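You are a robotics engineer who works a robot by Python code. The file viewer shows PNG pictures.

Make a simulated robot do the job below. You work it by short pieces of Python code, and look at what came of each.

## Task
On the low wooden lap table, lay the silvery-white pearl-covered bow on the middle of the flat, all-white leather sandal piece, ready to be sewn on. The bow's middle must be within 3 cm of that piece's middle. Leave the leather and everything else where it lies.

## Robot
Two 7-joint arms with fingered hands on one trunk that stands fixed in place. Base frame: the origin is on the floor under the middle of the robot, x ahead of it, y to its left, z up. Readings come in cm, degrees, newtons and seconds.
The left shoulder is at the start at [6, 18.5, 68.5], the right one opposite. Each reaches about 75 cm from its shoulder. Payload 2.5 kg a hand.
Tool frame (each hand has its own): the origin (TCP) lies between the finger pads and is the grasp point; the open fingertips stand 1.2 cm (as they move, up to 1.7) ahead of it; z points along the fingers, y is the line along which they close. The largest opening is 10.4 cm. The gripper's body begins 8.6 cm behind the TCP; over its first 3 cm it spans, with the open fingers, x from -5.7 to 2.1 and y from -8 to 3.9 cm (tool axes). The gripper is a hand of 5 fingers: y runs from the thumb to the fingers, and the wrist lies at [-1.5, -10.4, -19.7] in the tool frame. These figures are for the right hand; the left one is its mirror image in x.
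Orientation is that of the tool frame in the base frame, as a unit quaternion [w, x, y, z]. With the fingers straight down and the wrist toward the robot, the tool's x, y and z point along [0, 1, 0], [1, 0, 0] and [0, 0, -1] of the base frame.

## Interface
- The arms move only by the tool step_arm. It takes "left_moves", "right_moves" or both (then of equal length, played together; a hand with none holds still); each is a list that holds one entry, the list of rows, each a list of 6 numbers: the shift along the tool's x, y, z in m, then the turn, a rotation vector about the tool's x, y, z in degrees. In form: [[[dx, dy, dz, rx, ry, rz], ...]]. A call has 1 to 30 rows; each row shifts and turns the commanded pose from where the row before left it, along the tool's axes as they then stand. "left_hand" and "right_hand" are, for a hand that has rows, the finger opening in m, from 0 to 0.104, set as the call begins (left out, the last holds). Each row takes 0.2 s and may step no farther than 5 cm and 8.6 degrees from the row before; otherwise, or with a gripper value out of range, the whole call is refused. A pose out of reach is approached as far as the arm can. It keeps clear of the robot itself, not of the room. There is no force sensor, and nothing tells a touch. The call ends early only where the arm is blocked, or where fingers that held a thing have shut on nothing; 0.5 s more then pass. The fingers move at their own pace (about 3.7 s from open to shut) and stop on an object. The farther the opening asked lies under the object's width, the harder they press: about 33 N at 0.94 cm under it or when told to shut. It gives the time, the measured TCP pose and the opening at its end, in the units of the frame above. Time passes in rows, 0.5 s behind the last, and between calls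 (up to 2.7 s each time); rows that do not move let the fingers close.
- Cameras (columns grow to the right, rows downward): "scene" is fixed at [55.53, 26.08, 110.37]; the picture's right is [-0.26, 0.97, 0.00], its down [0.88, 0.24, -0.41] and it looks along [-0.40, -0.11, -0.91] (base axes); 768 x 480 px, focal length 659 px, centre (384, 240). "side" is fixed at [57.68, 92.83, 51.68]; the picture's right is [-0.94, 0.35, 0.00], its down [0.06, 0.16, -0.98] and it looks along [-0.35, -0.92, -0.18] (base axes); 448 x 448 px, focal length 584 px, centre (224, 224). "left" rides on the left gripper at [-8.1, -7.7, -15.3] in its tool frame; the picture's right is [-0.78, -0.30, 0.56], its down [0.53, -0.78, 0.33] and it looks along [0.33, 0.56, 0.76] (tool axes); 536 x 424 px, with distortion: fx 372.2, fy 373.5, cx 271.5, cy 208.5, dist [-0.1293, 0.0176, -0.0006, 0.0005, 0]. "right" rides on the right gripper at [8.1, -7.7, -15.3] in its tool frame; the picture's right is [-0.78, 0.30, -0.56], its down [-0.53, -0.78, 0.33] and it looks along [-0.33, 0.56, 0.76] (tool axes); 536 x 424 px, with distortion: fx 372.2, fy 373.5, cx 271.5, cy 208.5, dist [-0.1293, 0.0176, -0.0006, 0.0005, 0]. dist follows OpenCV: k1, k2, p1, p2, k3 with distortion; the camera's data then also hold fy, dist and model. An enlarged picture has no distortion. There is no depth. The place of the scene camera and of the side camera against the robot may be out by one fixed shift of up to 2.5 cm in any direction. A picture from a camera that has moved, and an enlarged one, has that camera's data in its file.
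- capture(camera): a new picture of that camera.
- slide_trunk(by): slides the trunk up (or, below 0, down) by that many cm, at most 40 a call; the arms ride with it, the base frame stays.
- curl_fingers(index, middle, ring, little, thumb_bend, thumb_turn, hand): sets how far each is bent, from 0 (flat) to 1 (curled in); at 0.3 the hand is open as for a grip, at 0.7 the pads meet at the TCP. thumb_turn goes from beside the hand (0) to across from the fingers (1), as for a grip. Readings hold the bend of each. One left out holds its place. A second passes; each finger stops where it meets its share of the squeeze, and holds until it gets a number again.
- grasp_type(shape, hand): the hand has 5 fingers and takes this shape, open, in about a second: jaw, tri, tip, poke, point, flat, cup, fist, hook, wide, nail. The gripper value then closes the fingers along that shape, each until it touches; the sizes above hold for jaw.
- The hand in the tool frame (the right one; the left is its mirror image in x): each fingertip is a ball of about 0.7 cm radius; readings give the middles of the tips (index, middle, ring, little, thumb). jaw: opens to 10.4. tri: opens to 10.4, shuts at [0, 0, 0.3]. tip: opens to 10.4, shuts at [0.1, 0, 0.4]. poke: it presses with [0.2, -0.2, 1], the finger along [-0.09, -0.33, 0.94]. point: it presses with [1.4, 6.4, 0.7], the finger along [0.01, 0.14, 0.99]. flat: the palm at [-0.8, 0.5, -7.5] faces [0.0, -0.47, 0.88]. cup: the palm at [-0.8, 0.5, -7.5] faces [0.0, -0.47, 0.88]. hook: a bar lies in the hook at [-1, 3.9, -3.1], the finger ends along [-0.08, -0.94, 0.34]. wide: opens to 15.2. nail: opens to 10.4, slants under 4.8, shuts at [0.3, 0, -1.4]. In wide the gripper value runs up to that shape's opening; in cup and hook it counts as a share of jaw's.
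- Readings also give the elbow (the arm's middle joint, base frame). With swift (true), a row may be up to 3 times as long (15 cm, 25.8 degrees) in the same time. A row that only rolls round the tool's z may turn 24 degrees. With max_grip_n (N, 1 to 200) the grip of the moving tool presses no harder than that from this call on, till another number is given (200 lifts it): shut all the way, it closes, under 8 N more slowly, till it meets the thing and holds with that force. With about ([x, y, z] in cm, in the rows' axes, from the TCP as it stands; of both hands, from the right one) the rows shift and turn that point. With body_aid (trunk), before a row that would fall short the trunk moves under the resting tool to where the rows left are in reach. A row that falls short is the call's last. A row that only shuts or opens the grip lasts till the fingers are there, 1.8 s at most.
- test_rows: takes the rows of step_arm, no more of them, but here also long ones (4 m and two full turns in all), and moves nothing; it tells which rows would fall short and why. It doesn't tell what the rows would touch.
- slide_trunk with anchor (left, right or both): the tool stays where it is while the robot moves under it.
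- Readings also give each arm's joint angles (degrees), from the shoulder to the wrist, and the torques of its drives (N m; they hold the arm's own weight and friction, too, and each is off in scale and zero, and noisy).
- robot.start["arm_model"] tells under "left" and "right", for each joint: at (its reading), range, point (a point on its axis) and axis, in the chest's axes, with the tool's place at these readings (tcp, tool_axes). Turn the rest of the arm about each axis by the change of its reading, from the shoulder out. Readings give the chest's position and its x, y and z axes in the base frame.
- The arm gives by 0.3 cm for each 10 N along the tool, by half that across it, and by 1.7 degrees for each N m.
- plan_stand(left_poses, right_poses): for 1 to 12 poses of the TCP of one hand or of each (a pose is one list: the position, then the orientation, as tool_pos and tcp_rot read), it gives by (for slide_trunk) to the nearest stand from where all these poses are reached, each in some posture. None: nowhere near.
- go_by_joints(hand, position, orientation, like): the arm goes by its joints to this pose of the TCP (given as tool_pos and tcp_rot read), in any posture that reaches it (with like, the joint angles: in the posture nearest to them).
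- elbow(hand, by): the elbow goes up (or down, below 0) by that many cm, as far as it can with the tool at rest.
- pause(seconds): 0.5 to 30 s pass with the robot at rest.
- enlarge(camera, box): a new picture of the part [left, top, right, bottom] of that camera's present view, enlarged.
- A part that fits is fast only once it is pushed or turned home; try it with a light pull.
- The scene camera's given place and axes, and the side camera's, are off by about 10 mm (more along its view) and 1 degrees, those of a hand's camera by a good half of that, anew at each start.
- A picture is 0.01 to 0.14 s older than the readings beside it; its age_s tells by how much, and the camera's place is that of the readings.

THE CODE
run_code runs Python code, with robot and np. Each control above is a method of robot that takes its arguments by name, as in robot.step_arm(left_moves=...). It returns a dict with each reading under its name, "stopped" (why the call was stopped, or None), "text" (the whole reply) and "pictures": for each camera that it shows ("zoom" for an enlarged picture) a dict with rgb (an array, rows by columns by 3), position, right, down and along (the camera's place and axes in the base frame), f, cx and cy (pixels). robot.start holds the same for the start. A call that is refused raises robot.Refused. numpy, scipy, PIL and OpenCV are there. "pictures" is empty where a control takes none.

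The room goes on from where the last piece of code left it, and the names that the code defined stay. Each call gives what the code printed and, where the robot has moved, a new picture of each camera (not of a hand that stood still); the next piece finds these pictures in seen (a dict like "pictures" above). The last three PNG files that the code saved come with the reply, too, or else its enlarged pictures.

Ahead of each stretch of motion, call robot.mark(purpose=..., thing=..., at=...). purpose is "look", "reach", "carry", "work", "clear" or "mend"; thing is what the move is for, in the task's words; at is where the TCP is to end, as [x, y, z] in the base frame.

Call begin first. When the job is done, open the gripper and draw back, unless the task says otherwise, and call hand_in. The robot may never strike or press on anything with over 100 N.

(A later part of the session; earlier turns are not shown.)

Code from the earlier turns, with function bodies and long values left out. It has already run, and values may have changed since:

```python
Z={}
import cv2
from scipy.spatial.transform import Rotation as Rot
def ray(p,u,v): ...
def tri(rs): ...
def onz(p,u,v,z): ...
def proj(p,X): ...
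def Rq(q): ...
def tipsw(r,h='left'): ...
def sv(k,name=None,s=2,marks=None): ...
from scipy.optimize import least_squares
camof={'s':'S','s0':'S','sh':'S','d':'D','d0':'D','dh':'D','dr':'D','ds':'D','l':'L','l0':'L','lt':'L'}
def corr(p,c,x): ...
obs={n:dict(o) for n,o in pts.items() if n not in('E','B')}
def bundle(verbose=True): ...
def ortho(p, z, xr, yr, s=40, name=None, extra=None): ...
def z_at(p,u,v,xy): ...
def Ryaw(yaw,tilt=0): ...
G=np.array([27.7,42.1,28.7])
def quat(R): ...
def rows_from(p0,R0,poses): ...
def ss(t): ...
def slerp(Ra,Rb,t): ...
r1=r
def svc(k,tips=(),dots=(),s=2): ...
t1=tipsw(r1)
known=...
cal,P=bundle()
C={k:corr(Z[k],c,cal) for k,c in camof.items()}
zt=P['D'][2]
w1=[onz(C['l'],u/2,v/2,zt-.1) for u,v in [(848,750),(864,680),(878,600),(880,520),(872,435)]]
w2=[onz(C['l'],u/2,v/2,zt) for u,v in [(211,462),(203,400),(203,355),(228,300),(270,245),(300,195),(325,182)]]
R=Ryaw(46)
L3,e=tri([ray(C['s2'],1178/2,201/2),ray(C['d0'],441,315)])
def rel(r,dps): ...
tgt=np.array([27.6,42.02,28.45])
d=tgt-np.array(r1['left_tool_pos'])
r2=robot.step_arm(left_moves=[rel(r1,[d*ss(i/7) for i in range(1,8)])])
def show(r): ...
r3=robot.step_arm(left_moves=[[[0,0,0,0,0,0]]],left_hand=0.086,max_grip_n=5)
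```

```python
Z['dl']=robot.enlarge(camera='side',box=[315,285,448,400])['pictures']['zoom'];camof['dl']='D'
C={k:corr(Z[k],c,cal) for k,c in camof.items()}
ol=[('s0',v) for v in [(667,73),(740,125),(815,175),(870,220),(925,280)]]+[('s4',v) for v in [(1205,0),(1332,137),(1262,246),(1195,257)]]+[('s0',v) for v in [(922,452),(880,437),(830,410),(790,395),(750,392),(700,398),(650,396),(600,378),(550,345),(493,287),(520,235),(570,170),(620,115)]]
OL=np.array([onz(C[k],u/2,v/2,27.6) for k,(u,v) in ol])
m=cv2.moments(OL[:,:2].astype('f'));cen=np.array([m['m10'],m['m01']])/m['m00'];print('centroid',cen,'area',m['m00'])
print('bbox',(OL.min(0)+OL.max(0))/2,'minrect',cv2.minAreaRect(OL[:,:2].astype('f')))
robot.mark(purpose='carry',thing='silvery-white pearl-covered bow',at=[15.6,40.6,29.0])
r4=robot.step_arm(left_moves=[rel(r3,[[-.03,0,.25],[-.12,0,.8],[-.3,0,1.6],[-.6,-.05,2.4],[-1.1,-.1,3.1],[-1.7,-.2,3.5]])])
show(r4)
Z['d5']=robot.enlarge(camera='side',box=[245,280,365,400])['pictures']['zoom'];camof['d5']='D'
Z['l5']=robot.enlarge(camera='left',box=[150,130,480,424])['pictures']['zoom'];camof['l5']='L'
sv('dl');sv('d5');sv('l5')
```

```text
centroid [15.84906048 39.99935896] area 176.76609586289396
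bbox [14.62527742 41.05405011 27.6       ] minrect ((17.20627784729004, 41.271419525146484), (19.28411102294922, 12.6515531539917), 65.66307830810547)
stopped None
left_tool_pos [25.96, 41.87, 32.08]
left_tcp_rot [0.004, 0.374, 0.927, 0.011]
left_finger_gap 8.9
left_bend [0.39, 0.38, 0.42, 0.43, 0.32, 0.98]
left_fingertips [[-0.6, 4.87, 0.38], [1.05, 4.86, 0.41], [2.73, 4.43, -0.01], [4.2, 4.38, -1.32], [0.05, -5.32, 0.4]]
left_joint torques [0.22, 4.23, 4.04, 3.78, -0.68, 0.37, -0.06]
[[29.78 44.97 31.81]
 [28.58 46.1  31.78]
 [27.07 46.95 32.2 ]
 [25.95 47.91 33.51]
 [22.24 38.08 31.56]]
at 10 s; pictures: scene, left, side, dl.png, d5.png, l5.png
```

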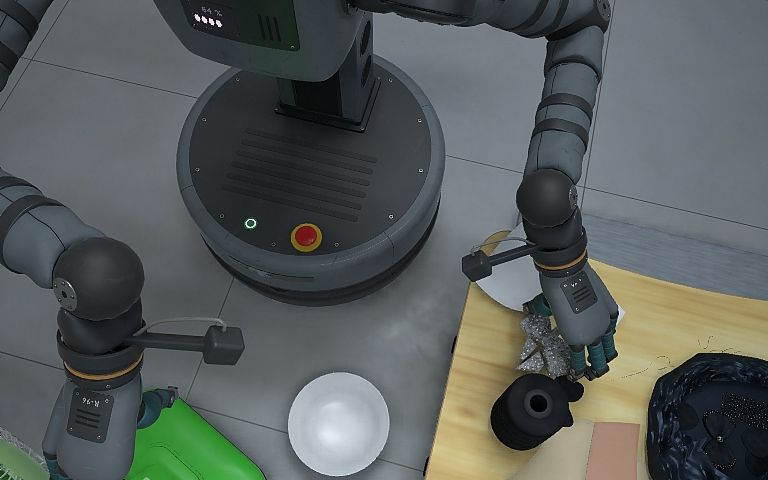

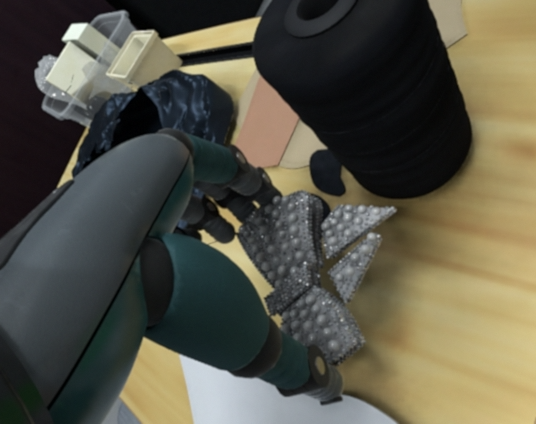

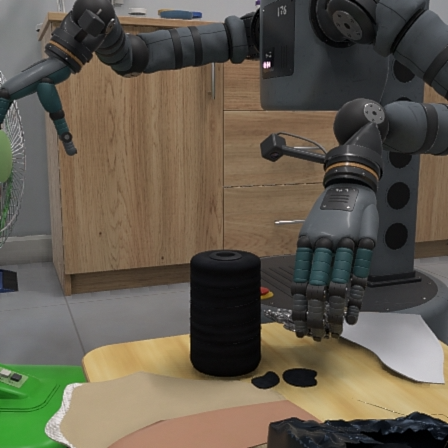

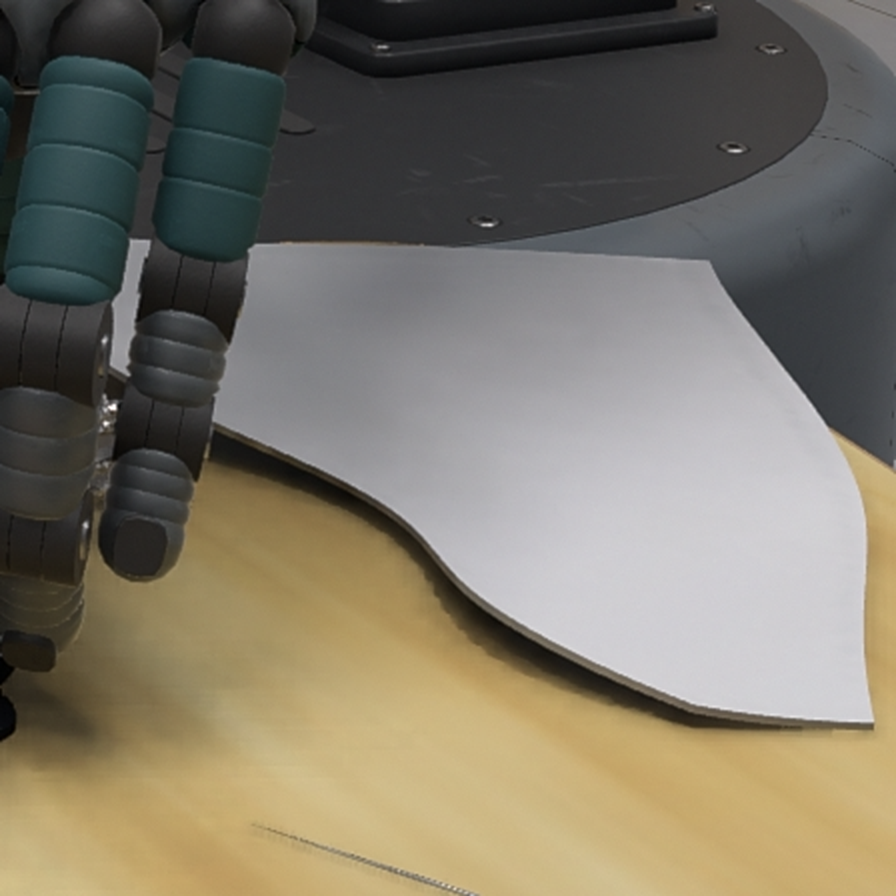

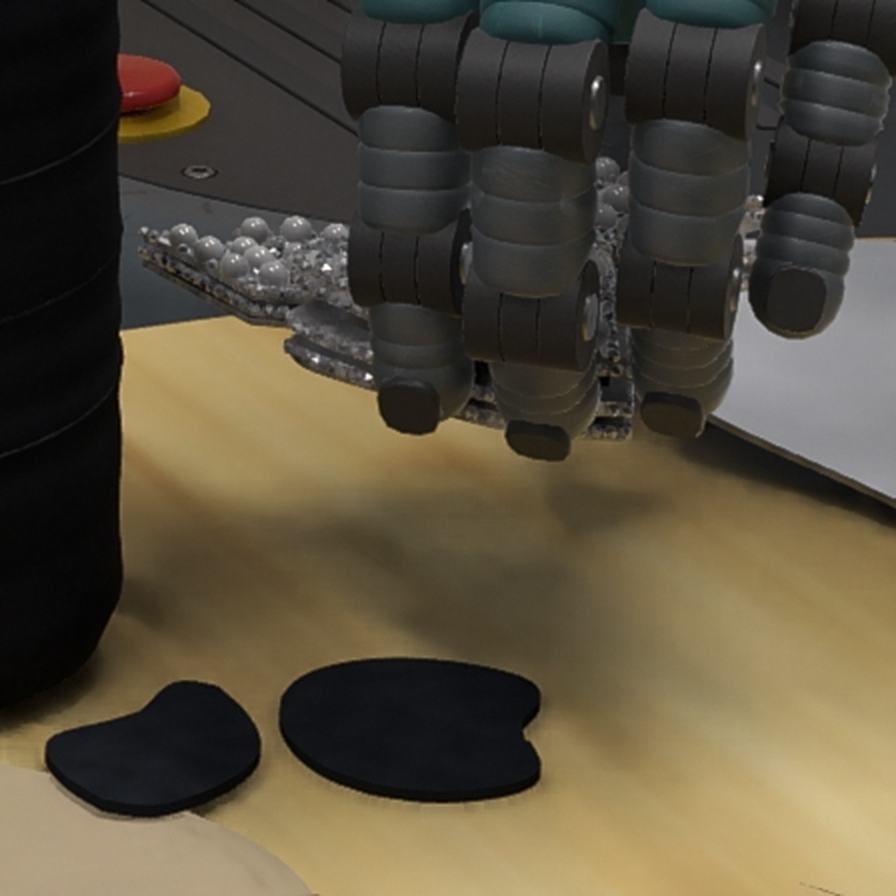

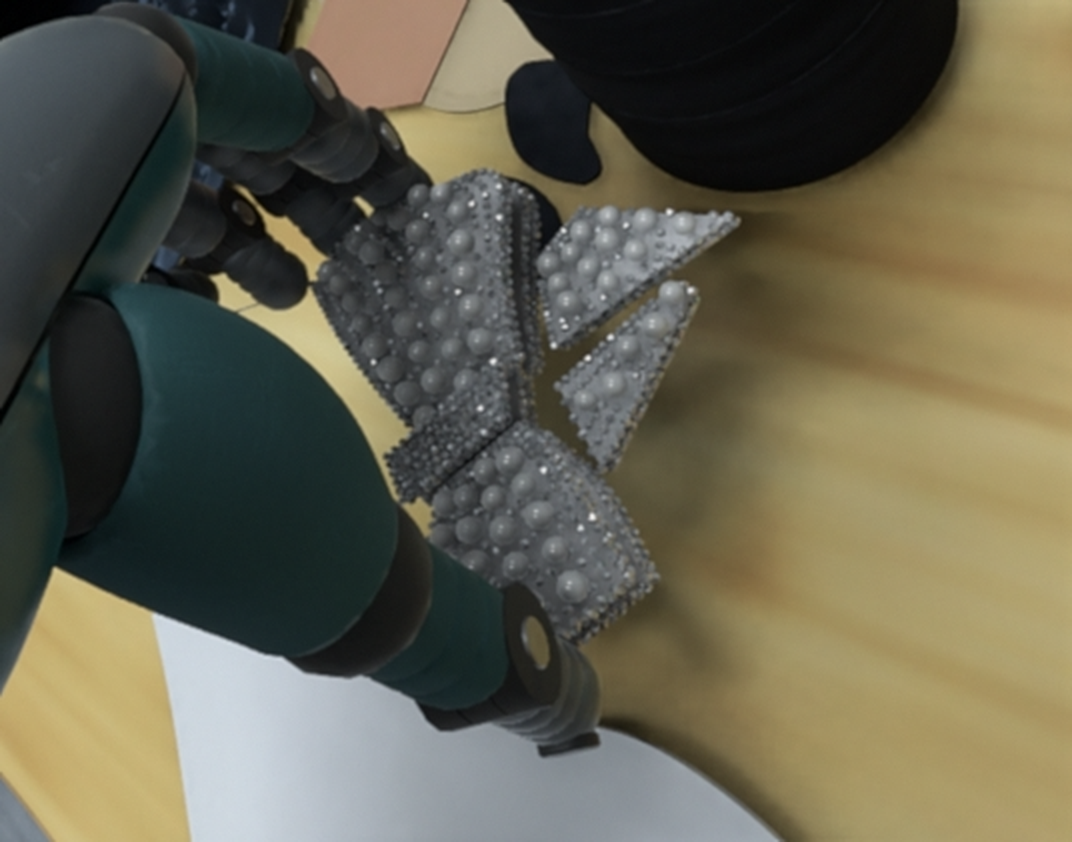

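```python
Z['s5']=robot.enlarge(camera='scene',box=[495,295,595,385])['pictures']['zoom'];camof['s5']='S';sv('s5')
C={k:corr(Z[k],c,cal) for k,c in camof.items()}
# leather edge in 3D
front=np.array([(212,423),(300,459),(380,500),(415,528),(460,580),(520,625),(600,664),(695,706),(790,716),(874,723)])/2
back=np.array([(709,261),(745,315),(790,372),(830,425),(858,480),(866,540),(865,620),(874,723)])/2
left=np.array([(128,240),(300,243),(450,247),(600,254),(709,261)])/2
def dpoly(q,poly):
    a=poly[:-1];b=poly[1:];t=np.clip(((q-a)*(b-a)).sum(1)/((b-a)**2).sum(1),0,1);return np.linalg.norm(a+(b-a)*t[:,None]-q,axis=1).min()
for i,(k,(u,v)) in enumerate(ol):
    poly=back if i<=6 else (front if i<18 else left)
    zs=np.arange(26.5,29,.02);e=[dpoly(proj(C['dl'],onz(C[k],u/2,v/2,z)),poly) for z in zs]
    print(i,onz(C[k],u/2,v/2,zs[np.argmin(e)]).round(2),round(min(e),1))
```

```text
0 [ 7.63 35.6  27.48] 0.0
1 [ 9.09 38.89 27.32] 0.0
2 [10.09 42.31 26.5 ] 0.9
3 [11.87 44.58 27.3 ] 1.6
4 [13.88 47.03 27.34] 0.1
5 [15.73 49.19 27.16] 0.1
6 [17.66 51.6  27.18] 0.1
7 [19.99 50.62 27.32] 0.0
8 [20.53 49.51 27.46] 0.1
9 [21.05 47.77 27.6 ] 0.0
10 [20.86 46.15 27.56] 0.1
11 [20.27 44.16 27.5 ] 0.1
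12 [20.04 42.6  27.44] 0.1
13 [20.36 41.07 27.52] 0.1
14 [21.1  39.26 27.52] 4.8
15 [21.14 37.51 26.5 ] 35.6
16 [20.92 35.5  26.5 ] 58.4
17 [20.09 33.34 26.5 ] 75.1
18 [18.64 30.65 27.34] 30.3
19 [16.33 31.21 27.66] 0.1
20 [13.01 32.59 27.6 ] 0.2
21 [10.07 34.08 27.6 ] 0.2
at 10 s; pictures: s5.png
```

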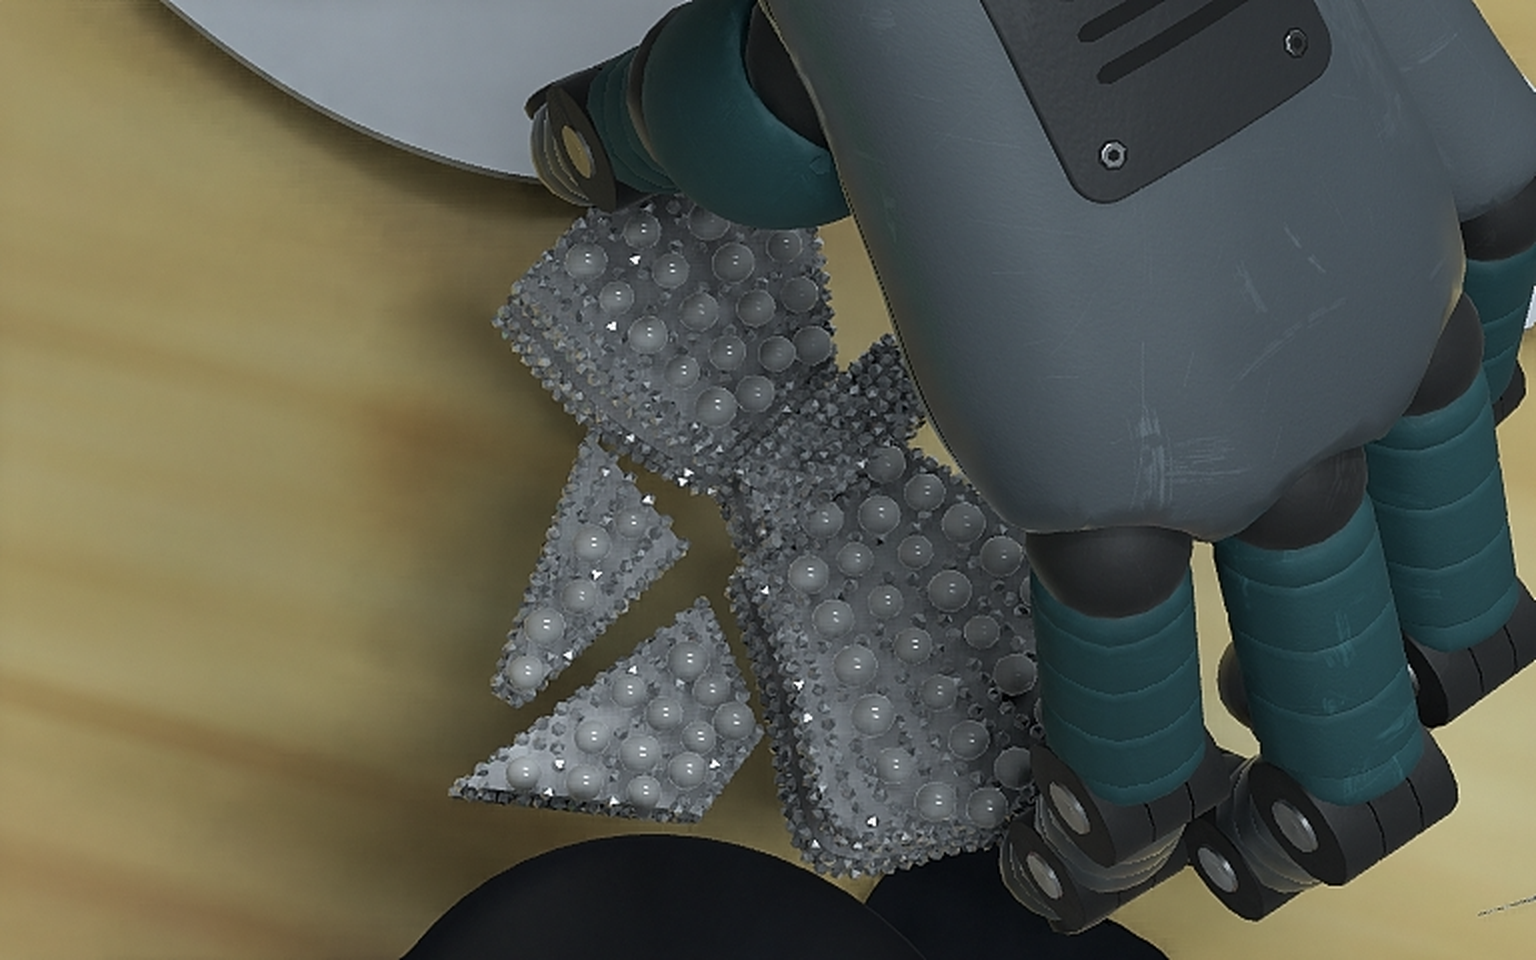

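```python
def T3(**o): return tri([ray(C[k],v[0]/2,v[1]/2) for k,v in o.items()])
M={n:P[n] for n in('A','pB','T1','T2','D','C1','C2','pA','pD')}
for n,o in dict(t1e=dict(l=(608,168),l2=(716,258),d=(180,356)),t2e=dict(l=(555,103),l2=(730,172)),w1k=dict(s=(593,410),l=(642,433),l2=(518,459)),w2k=dict(s=(688,588),l=(486,349),l2=(471,301))).items():
    M[n],e=T3(**o);print(n,M[n].round(2),np.round(e,2))
M['Db']=np.array([29.23,46.55,27.3]);M['Ab']=np.array([22.74,39.91,27.01]);M['Cb']=np.array([26.36,42.83,27.16])
M['Bb']=np.array([26.1,37.5,27.0]);M['Eb']=np.array([32.4,42.8,27.25]);M['Tb']=np.array([32.3,38.2,27.1])
c0=np.array([28.0,41.7,27.7])
def fitbow(ob,x0=np.zeros(6)):
    def res(x):
        R=Rot.from_rotvec(x[3:]).as_matrix();r=[]
        for k,o in ob.items():
            p=corr(Z[k],camof[k],cal)
            for n,v in o.items():
                X=R@(M[n]-c0)+c0+x[:3];r+=list((proj(p,X)-np.array(v)/2)*((X-p['position'])@p['along'])/p['f'])
        return np.array(r)
    s=least_squares(res,x0);print('rms',np.sqrt(np.mean(s.fun**2)),'shift',s.x[:3].round(2),'rot',np.degrees(s.x[3:]).round(1))
    return s.x[:3]+c0,Rot.from_rotvec(s.x[3:]).as_matrix()
cb,Rb=fitbow({'s5':dict(pB=(587,260),T1=(688,547),T2=(592,432),t1e=(525,671),t2e=(523,772),w1k=(716,405),w2k=(810,573),C1=(888,338)),
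'l5':dict(pB=(572,585),T1=(558,385),T2=(605,470),t1e=(674,293),t2e=(683,222),w1k=(510,458),w2k=(480,339),D=(316,285)),
'd5':dict(t1e=(254,230),t2e=(181,237),Db=(630,440))})
for n in('Ab','Bb','Cb','Db','Eb','Tb'):print(n,(Rb@(M[n]-c0)+cb).round(2))
print(cb,r4['left_tool_pos'], 'rot in tool axes',np.degrees(Rot.from_matrix(Rb).as_rotvec())@Rq(r4['left_tcp_rot']))
```

```text
t1e [30.84 38.69 27.77] [0.02 0.02 0.04]
t2e [32.08 38.91 27.73] [0.02 0.02]
w1k [27.14 40.18 28.55] [0.02 0.03 0.01]
w2k [29.04 41.66 28.61] [0.01 0.01 0.01]
rms 0.10238256697750464 shift [-1.72 -0.26  3.67] rot [-2.  -2.6  0.4]
Ab [21.07 39.59 30.51]
Bb [24.44 37.21 30.74]
Cb [24.66 42.54 30.72]
Db [27.5  46.29 30.86]
Eb [30.69 42.56 31.08]
Tb [30.62 37.96 31.09]
[26.27797135 41.44280723 31.37451236] [25.96, 41.87, 32.08] rot in tool axes [-0.36144573 -3.23318878 -0.45510763]
at 10 s; pictures: none, as the robot has not moved
```

```python
p4=np.array(r4['left_tool_pos']);R4=Rq(r4['left_tcp_rot'])
B=np.array([Rb@(M[n]-c0)+cb for n in('Ab','Bb','Cb','Db','Eb','Tb')])
n=np.linalg.svd(B-B.mean(0))[2][2];n*=np.sign(n[2])
Lv=Rot.from_rotvec(np.cross(n,[0,0,1])).as_matrix();Rp=Lv@R4
off=Lv@(cb-p4);Bz=((B-p4)@Lv.T)[:,2]
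Pp=np.array([15.7-off[0],40.3-off[1],27.5-Bz.mean()])
print(Pp,Bz,'tips',(Pp+np.array(r4['left_fingertips'])@Rp.T).round(2))
N=14;poses=[]
for i in range(1,N+1):
    t=i/N;a=ss(t/0.72);b=ss((t-0.36)/0.64)
    poses.append((np.r_[p4[:2]+(Pp[:2]-p4[:2])*a,p4[2]+(Pp[2]-p4[2])*b],slerp(R4,Rp,a)))
rows=rows_from(p4,R4,poses)
t=robot.test_rows(left_moves=[rows])['text'];print(t)
assert 'every row is in reach' in t
robot.mark(purpose='carry',thing='silvery-white pearl-covered bow',at=Pp.round(2).tolist())
r5=robot.step_arm(left_moves=[rows]);show(r5)
Z['d6']=robot.enlarge(camera='side',box=[325,280,448,400])['pictures']['zoom'];camof['d6']='D'
Z['l6']=robot.enlarge(camera='left',box=[150,130,480,424])['pictures']['zoom'];camof['l6']='L'
Z['s6']=robot.enlarge(camera='scene',box=[465,215,635,340])['pictures']['zoom'];camof['s6']='S'
sv('d6');sv('l6');sv('s6')
```

```text
[15.42487495 40.72342354 28.77958368] [-1.2849442  -1.27436788 -1.27388616 -1.28506374 -1.27253713 -1.28670294] tips [[19.22 43.82 28.3 ]
 [18.03 44.96 28.35]
 [16.54 45.81 28.86]
 [15.51 46.76 30.23]
 [11.68 36.94 28.46]]
every row is in reach
left fingertips at the last pose, as now bent (base frame): [[19.2, 43.8, 28.2], [18.1, 45.0, 28.3], [16.6, 45.8, 28.8], [15.6, 46.8, 30.1], [11.8, 36.9, 28.3]]
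stopped None
left_tool_pos [15.51, 40.76, 28.73]
left_tcp_rot [-0.023, 0.375, 0.927, 0.004]
left_finger_gap 8.84
left_bend [0.4, 0.39, 0.43, 0.43, 0.33, 0.98]
left_fingertips [[-0.58, 4.56, 0.4], [1.22, 4.73, 0.5], [2.66, 4.28, 0.02], [4.29, 4.51, -1.29], [0.08, -5.19, 0.45]]
left_joint torques [-1.83, 1.8, 3.53, 4.64, -0.5, 0.53, -0.02]
[[19.08 43.64 28.26]
 [17.9  45.02 28.24]
 [16.57 45.69 28.79]
 [15.62 46.95 30.17]
 [11.83 37.1  28.34]]
at 13 s; pictures: scene, left, side, d6.png, l6.png, s6.png
```

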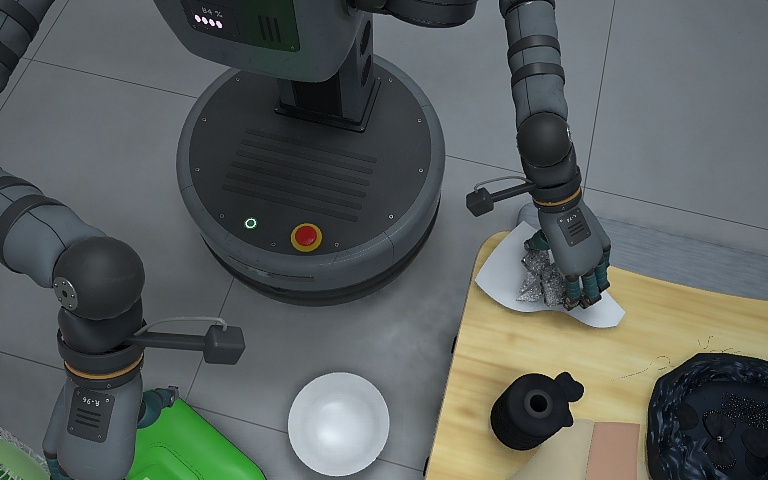

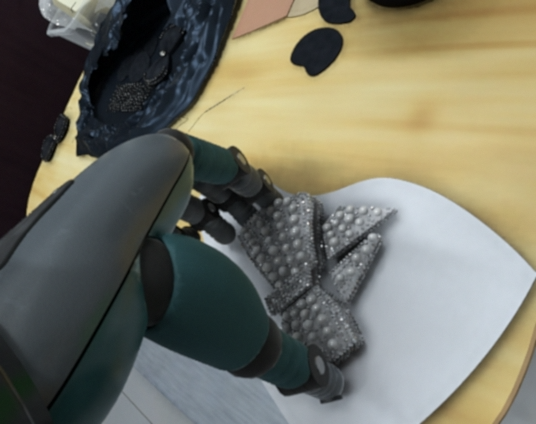

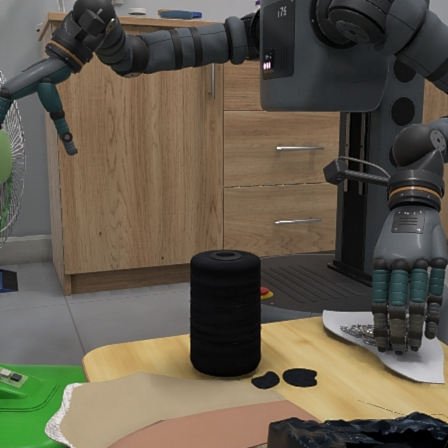

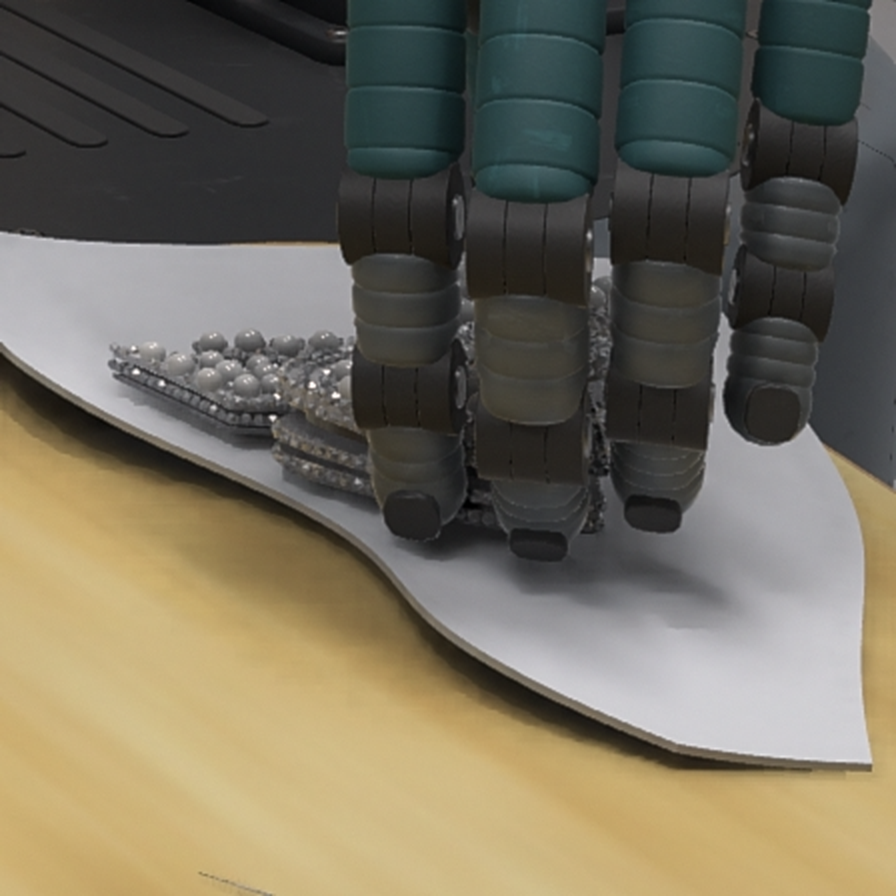

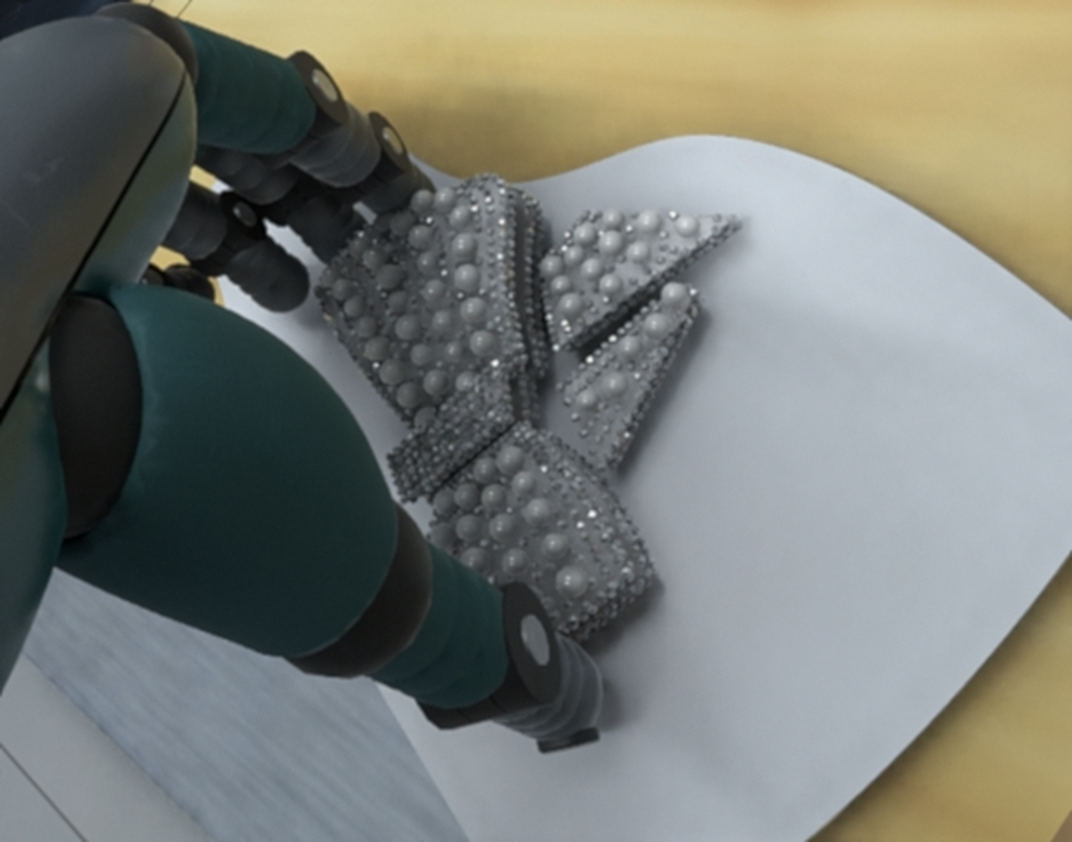

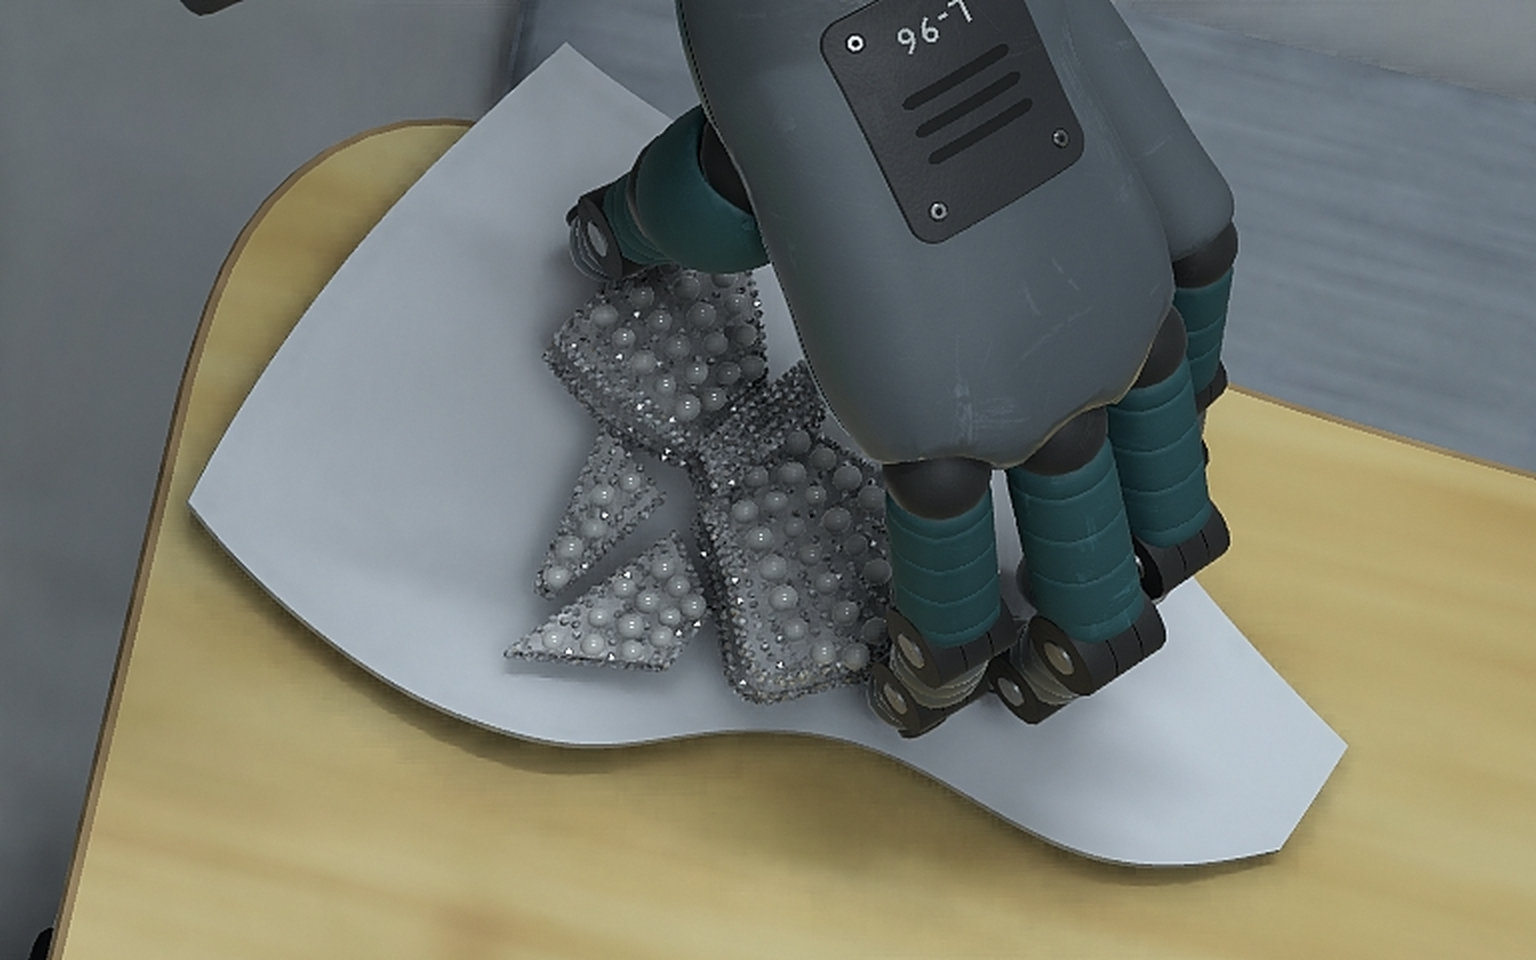

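```python
p5=np.array(r5['left_tool_pos'])
robot.mark(purpose='clear',thing='silvery-white pearl-covered bow',at=(p5+[2,4,14]).round(2).tolist())
r6=robot.step_arm(left_moves=[[[0,0,0,0,0,0]]],left_hand=0.114);show(r6)
assert r6['left_finger_gap']>10.6
N=10
r7=robot.step_arm(left_moves=[rel(r6,[[2*ss((i/N-.3)/.7),4*ss((i/N-.3)/.7),14*ss(i/N)] for i in range(1,N+1)])]);show(r7)
Z['d7']=robot.enlarge(camera='side',box=[315,285,448,400])['pictures']['zoom'];camof['d7']='D'
Z['s7']=robot.enlarge(camera='scene',box=[465,215,635,340])['pictures']['zoom'];camof['s7']='S'
sv('d7');sv('s7')
```

```text
stopped None
left_tool_pos [15.53, 40.76, 28.75]
left_tcp_rot [-0.023, 0.375, 0.927, 0.004]
left_finger_gap 11.04
left_bend [0.29, 0.27, 0.27, 0.29, 0.38, 0.97]
left_fingertips [[-0.61, 5.96, 0.14], [1.1, 6.45, 0.24], [2.81, 6.58, -0.34], [4.22, 5.83, -2.01], [-0.02, -6.46, -0.09]]
left_joint torques [-1.96, 2.03, 3.4, 4.49, -0.51, 0.53, -0.04]
[[20.11 44.62 28.52]
 [19.21 46.17 28.5 ]
 [18.1  47.43 29.15]
 [16.63 47.83 30.89]
 [11.06 36.1  28.9 ]]
stopped None
left_tool_pos [17.47, 44.71, 42.68]
left_tcp_rot [-0.023, 0.375, 0.927, 0.004]
left_finger_gap 11.05
left_bend [0.28, 0.27, 0.27, 0.3, 0.38, 0.97]
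left_fingertips [[-0.61, 5.96, 0.14], [1.1, 6.45, 0.24], [2.81, 6.58, -0.34], [4.19, 5.7, -1.85], [-0.02, -6.46, -0.09]]
left_joint torques [-1.31, 3.6, 3.6, 2.53, -0.52, 0.69, -0.06]
[[22.05 48.57 42.45]
 [21.15 50.12 42.43]
 [20.04 51.38 43.08]
 [18.5  51.67 44.66]
 [13.   40.05 42.83]]
at 17 s; pictures: scene, left, side, d7.png, s7.png
```

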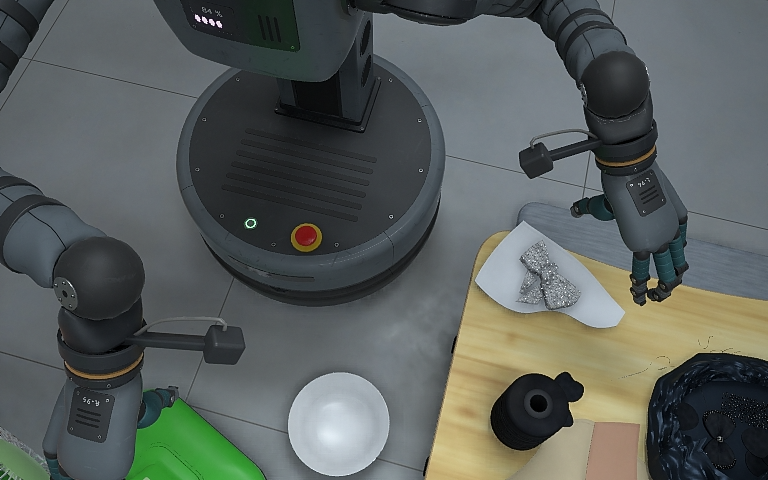

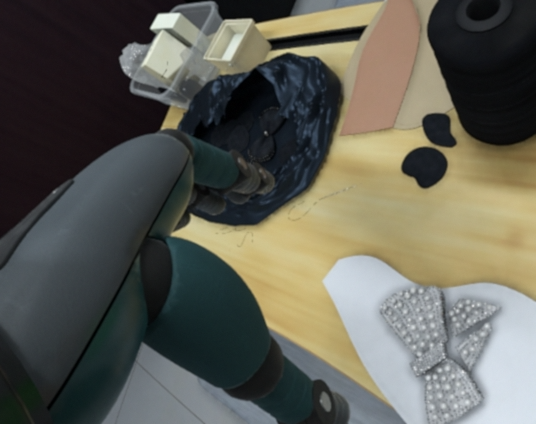

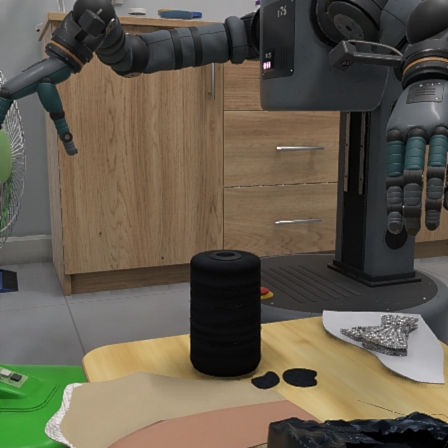

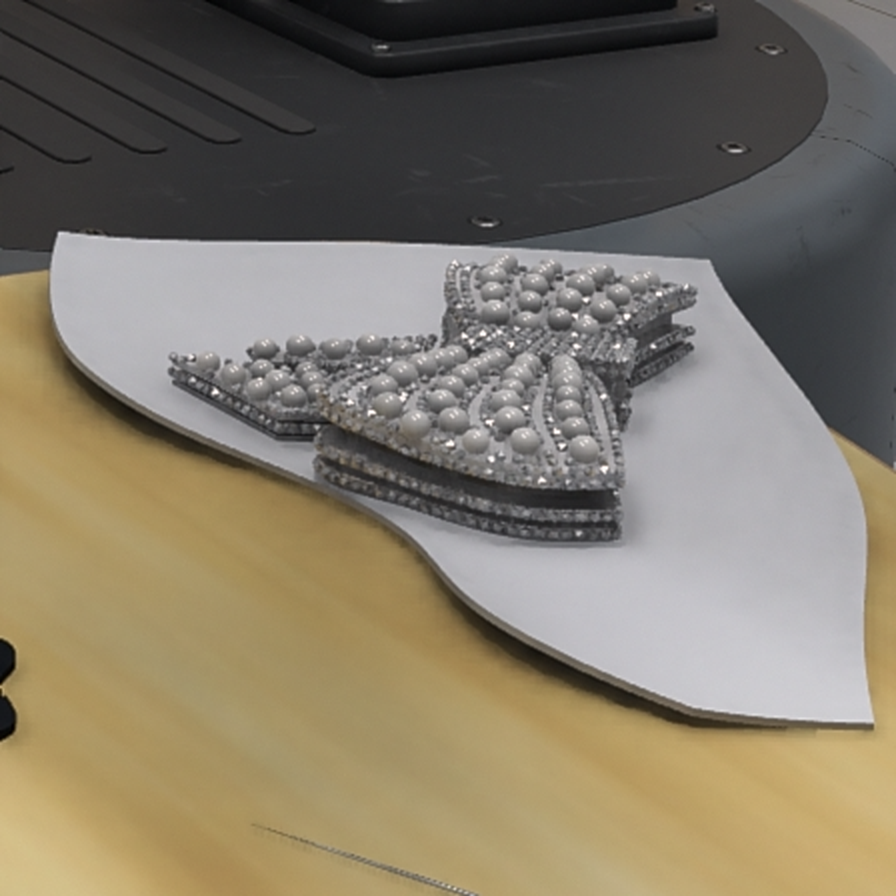

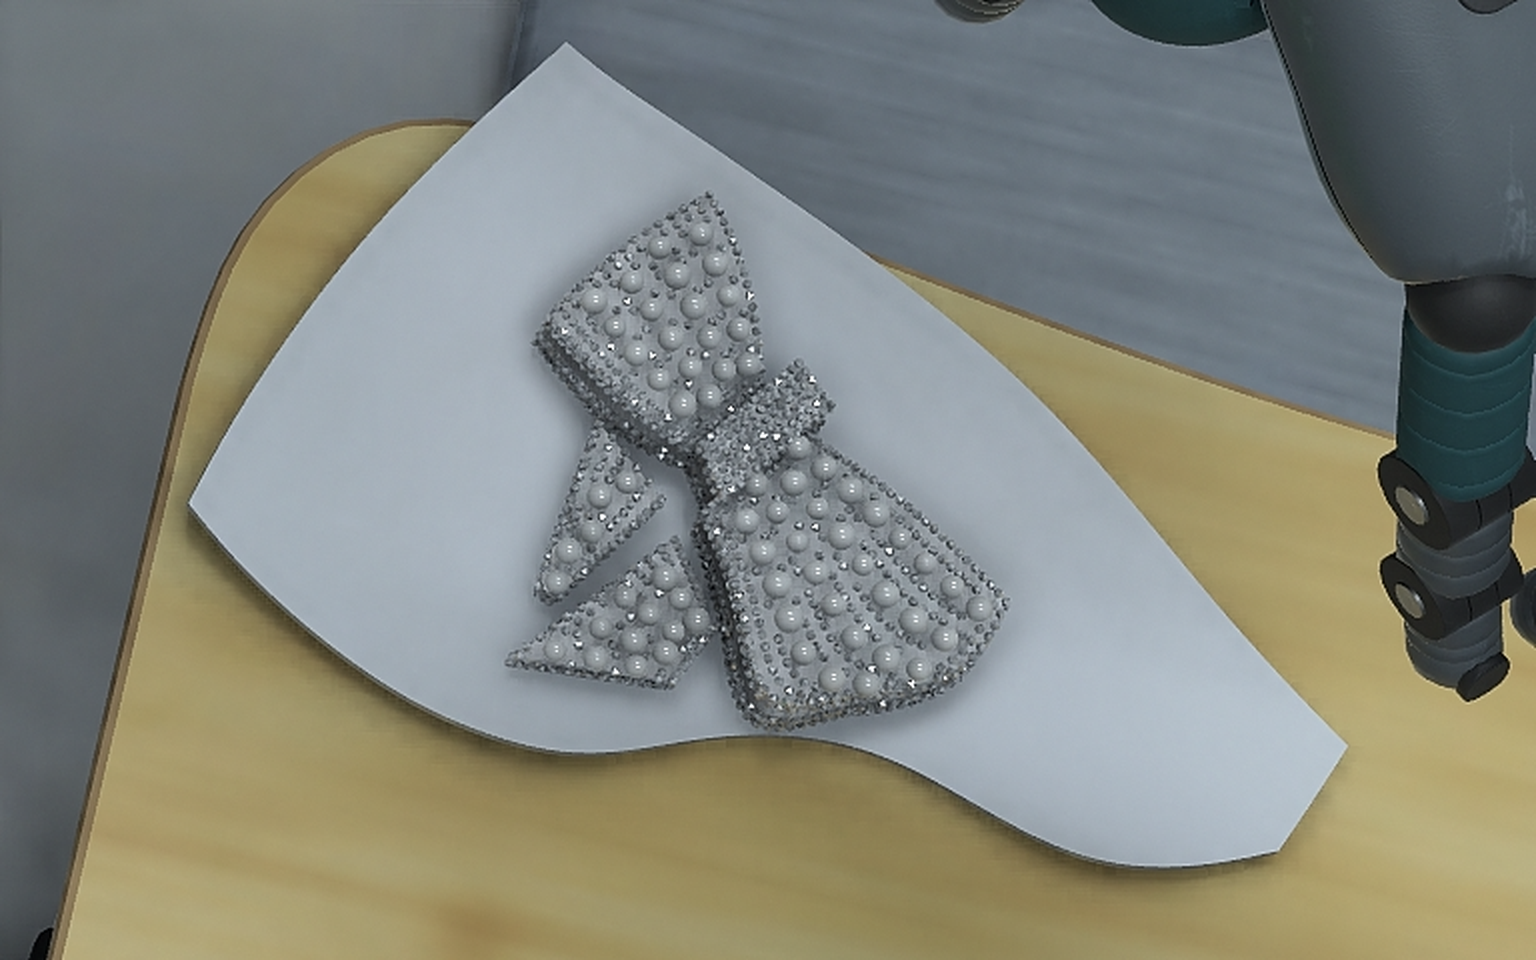

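```python
cb2,Rb2=fitbow({'s7':dict(A=(709,194),pA=(700,233),pB=(594,299),T1=(664,498),t1e=(555,581),t2e=(555,650),w1k=(682,403),w2k=(746,519),C1=(800,361),C2=(833,405),pD=(979,607)),
'd7':dict(A=(695,290),pD=(581,447),t1e=(263,349),t2e=(207,362),Db=(620,540))})
p=corr(Z['s7'],'S',cal)
o=np.array([onz(p,u/2,v/2,27.5) for u,v in [(567,42),(720,150),(875,258),(1000,362),(1100,470),(1220,605),(1348,746),(1280,850),(1150,866),(1050,843),(930,780),(850,745),(770,735),(680,744),(580,752),(480,732),(380,682),(280,602),(188,504),(250,390),(350,250),(460,135)]])
m=cv2.moments(o[:,:2].astype('f'));c2=np.array([m['m10'],m['m01']])/m['m00'];bb=((o.min(0)+o.max(0))/2)[:2]
print('bow',cb2.round(2),'leather centroid',c2.round(2),'was',cen.round(2),'dist',np.linalg.norm(cb2[:2]-c2).round(2),'to box centre',np.linalg.norm(cb2[:2]-bb).round(2))
```

```text
rms 0.02579172707250855 shift [-12.19  -1.4    0.07] rot [-1.6  0.1 -0.7]
bow [15.81 40.3  27.77] leather centroid [15.83 39.97] was [15.85 40.  ] dist 0.33 to box centre 1.42
at 17 s; pictures: none, as the robot has not moved
```

Request:
hand_in()

```text
Handed in.
```

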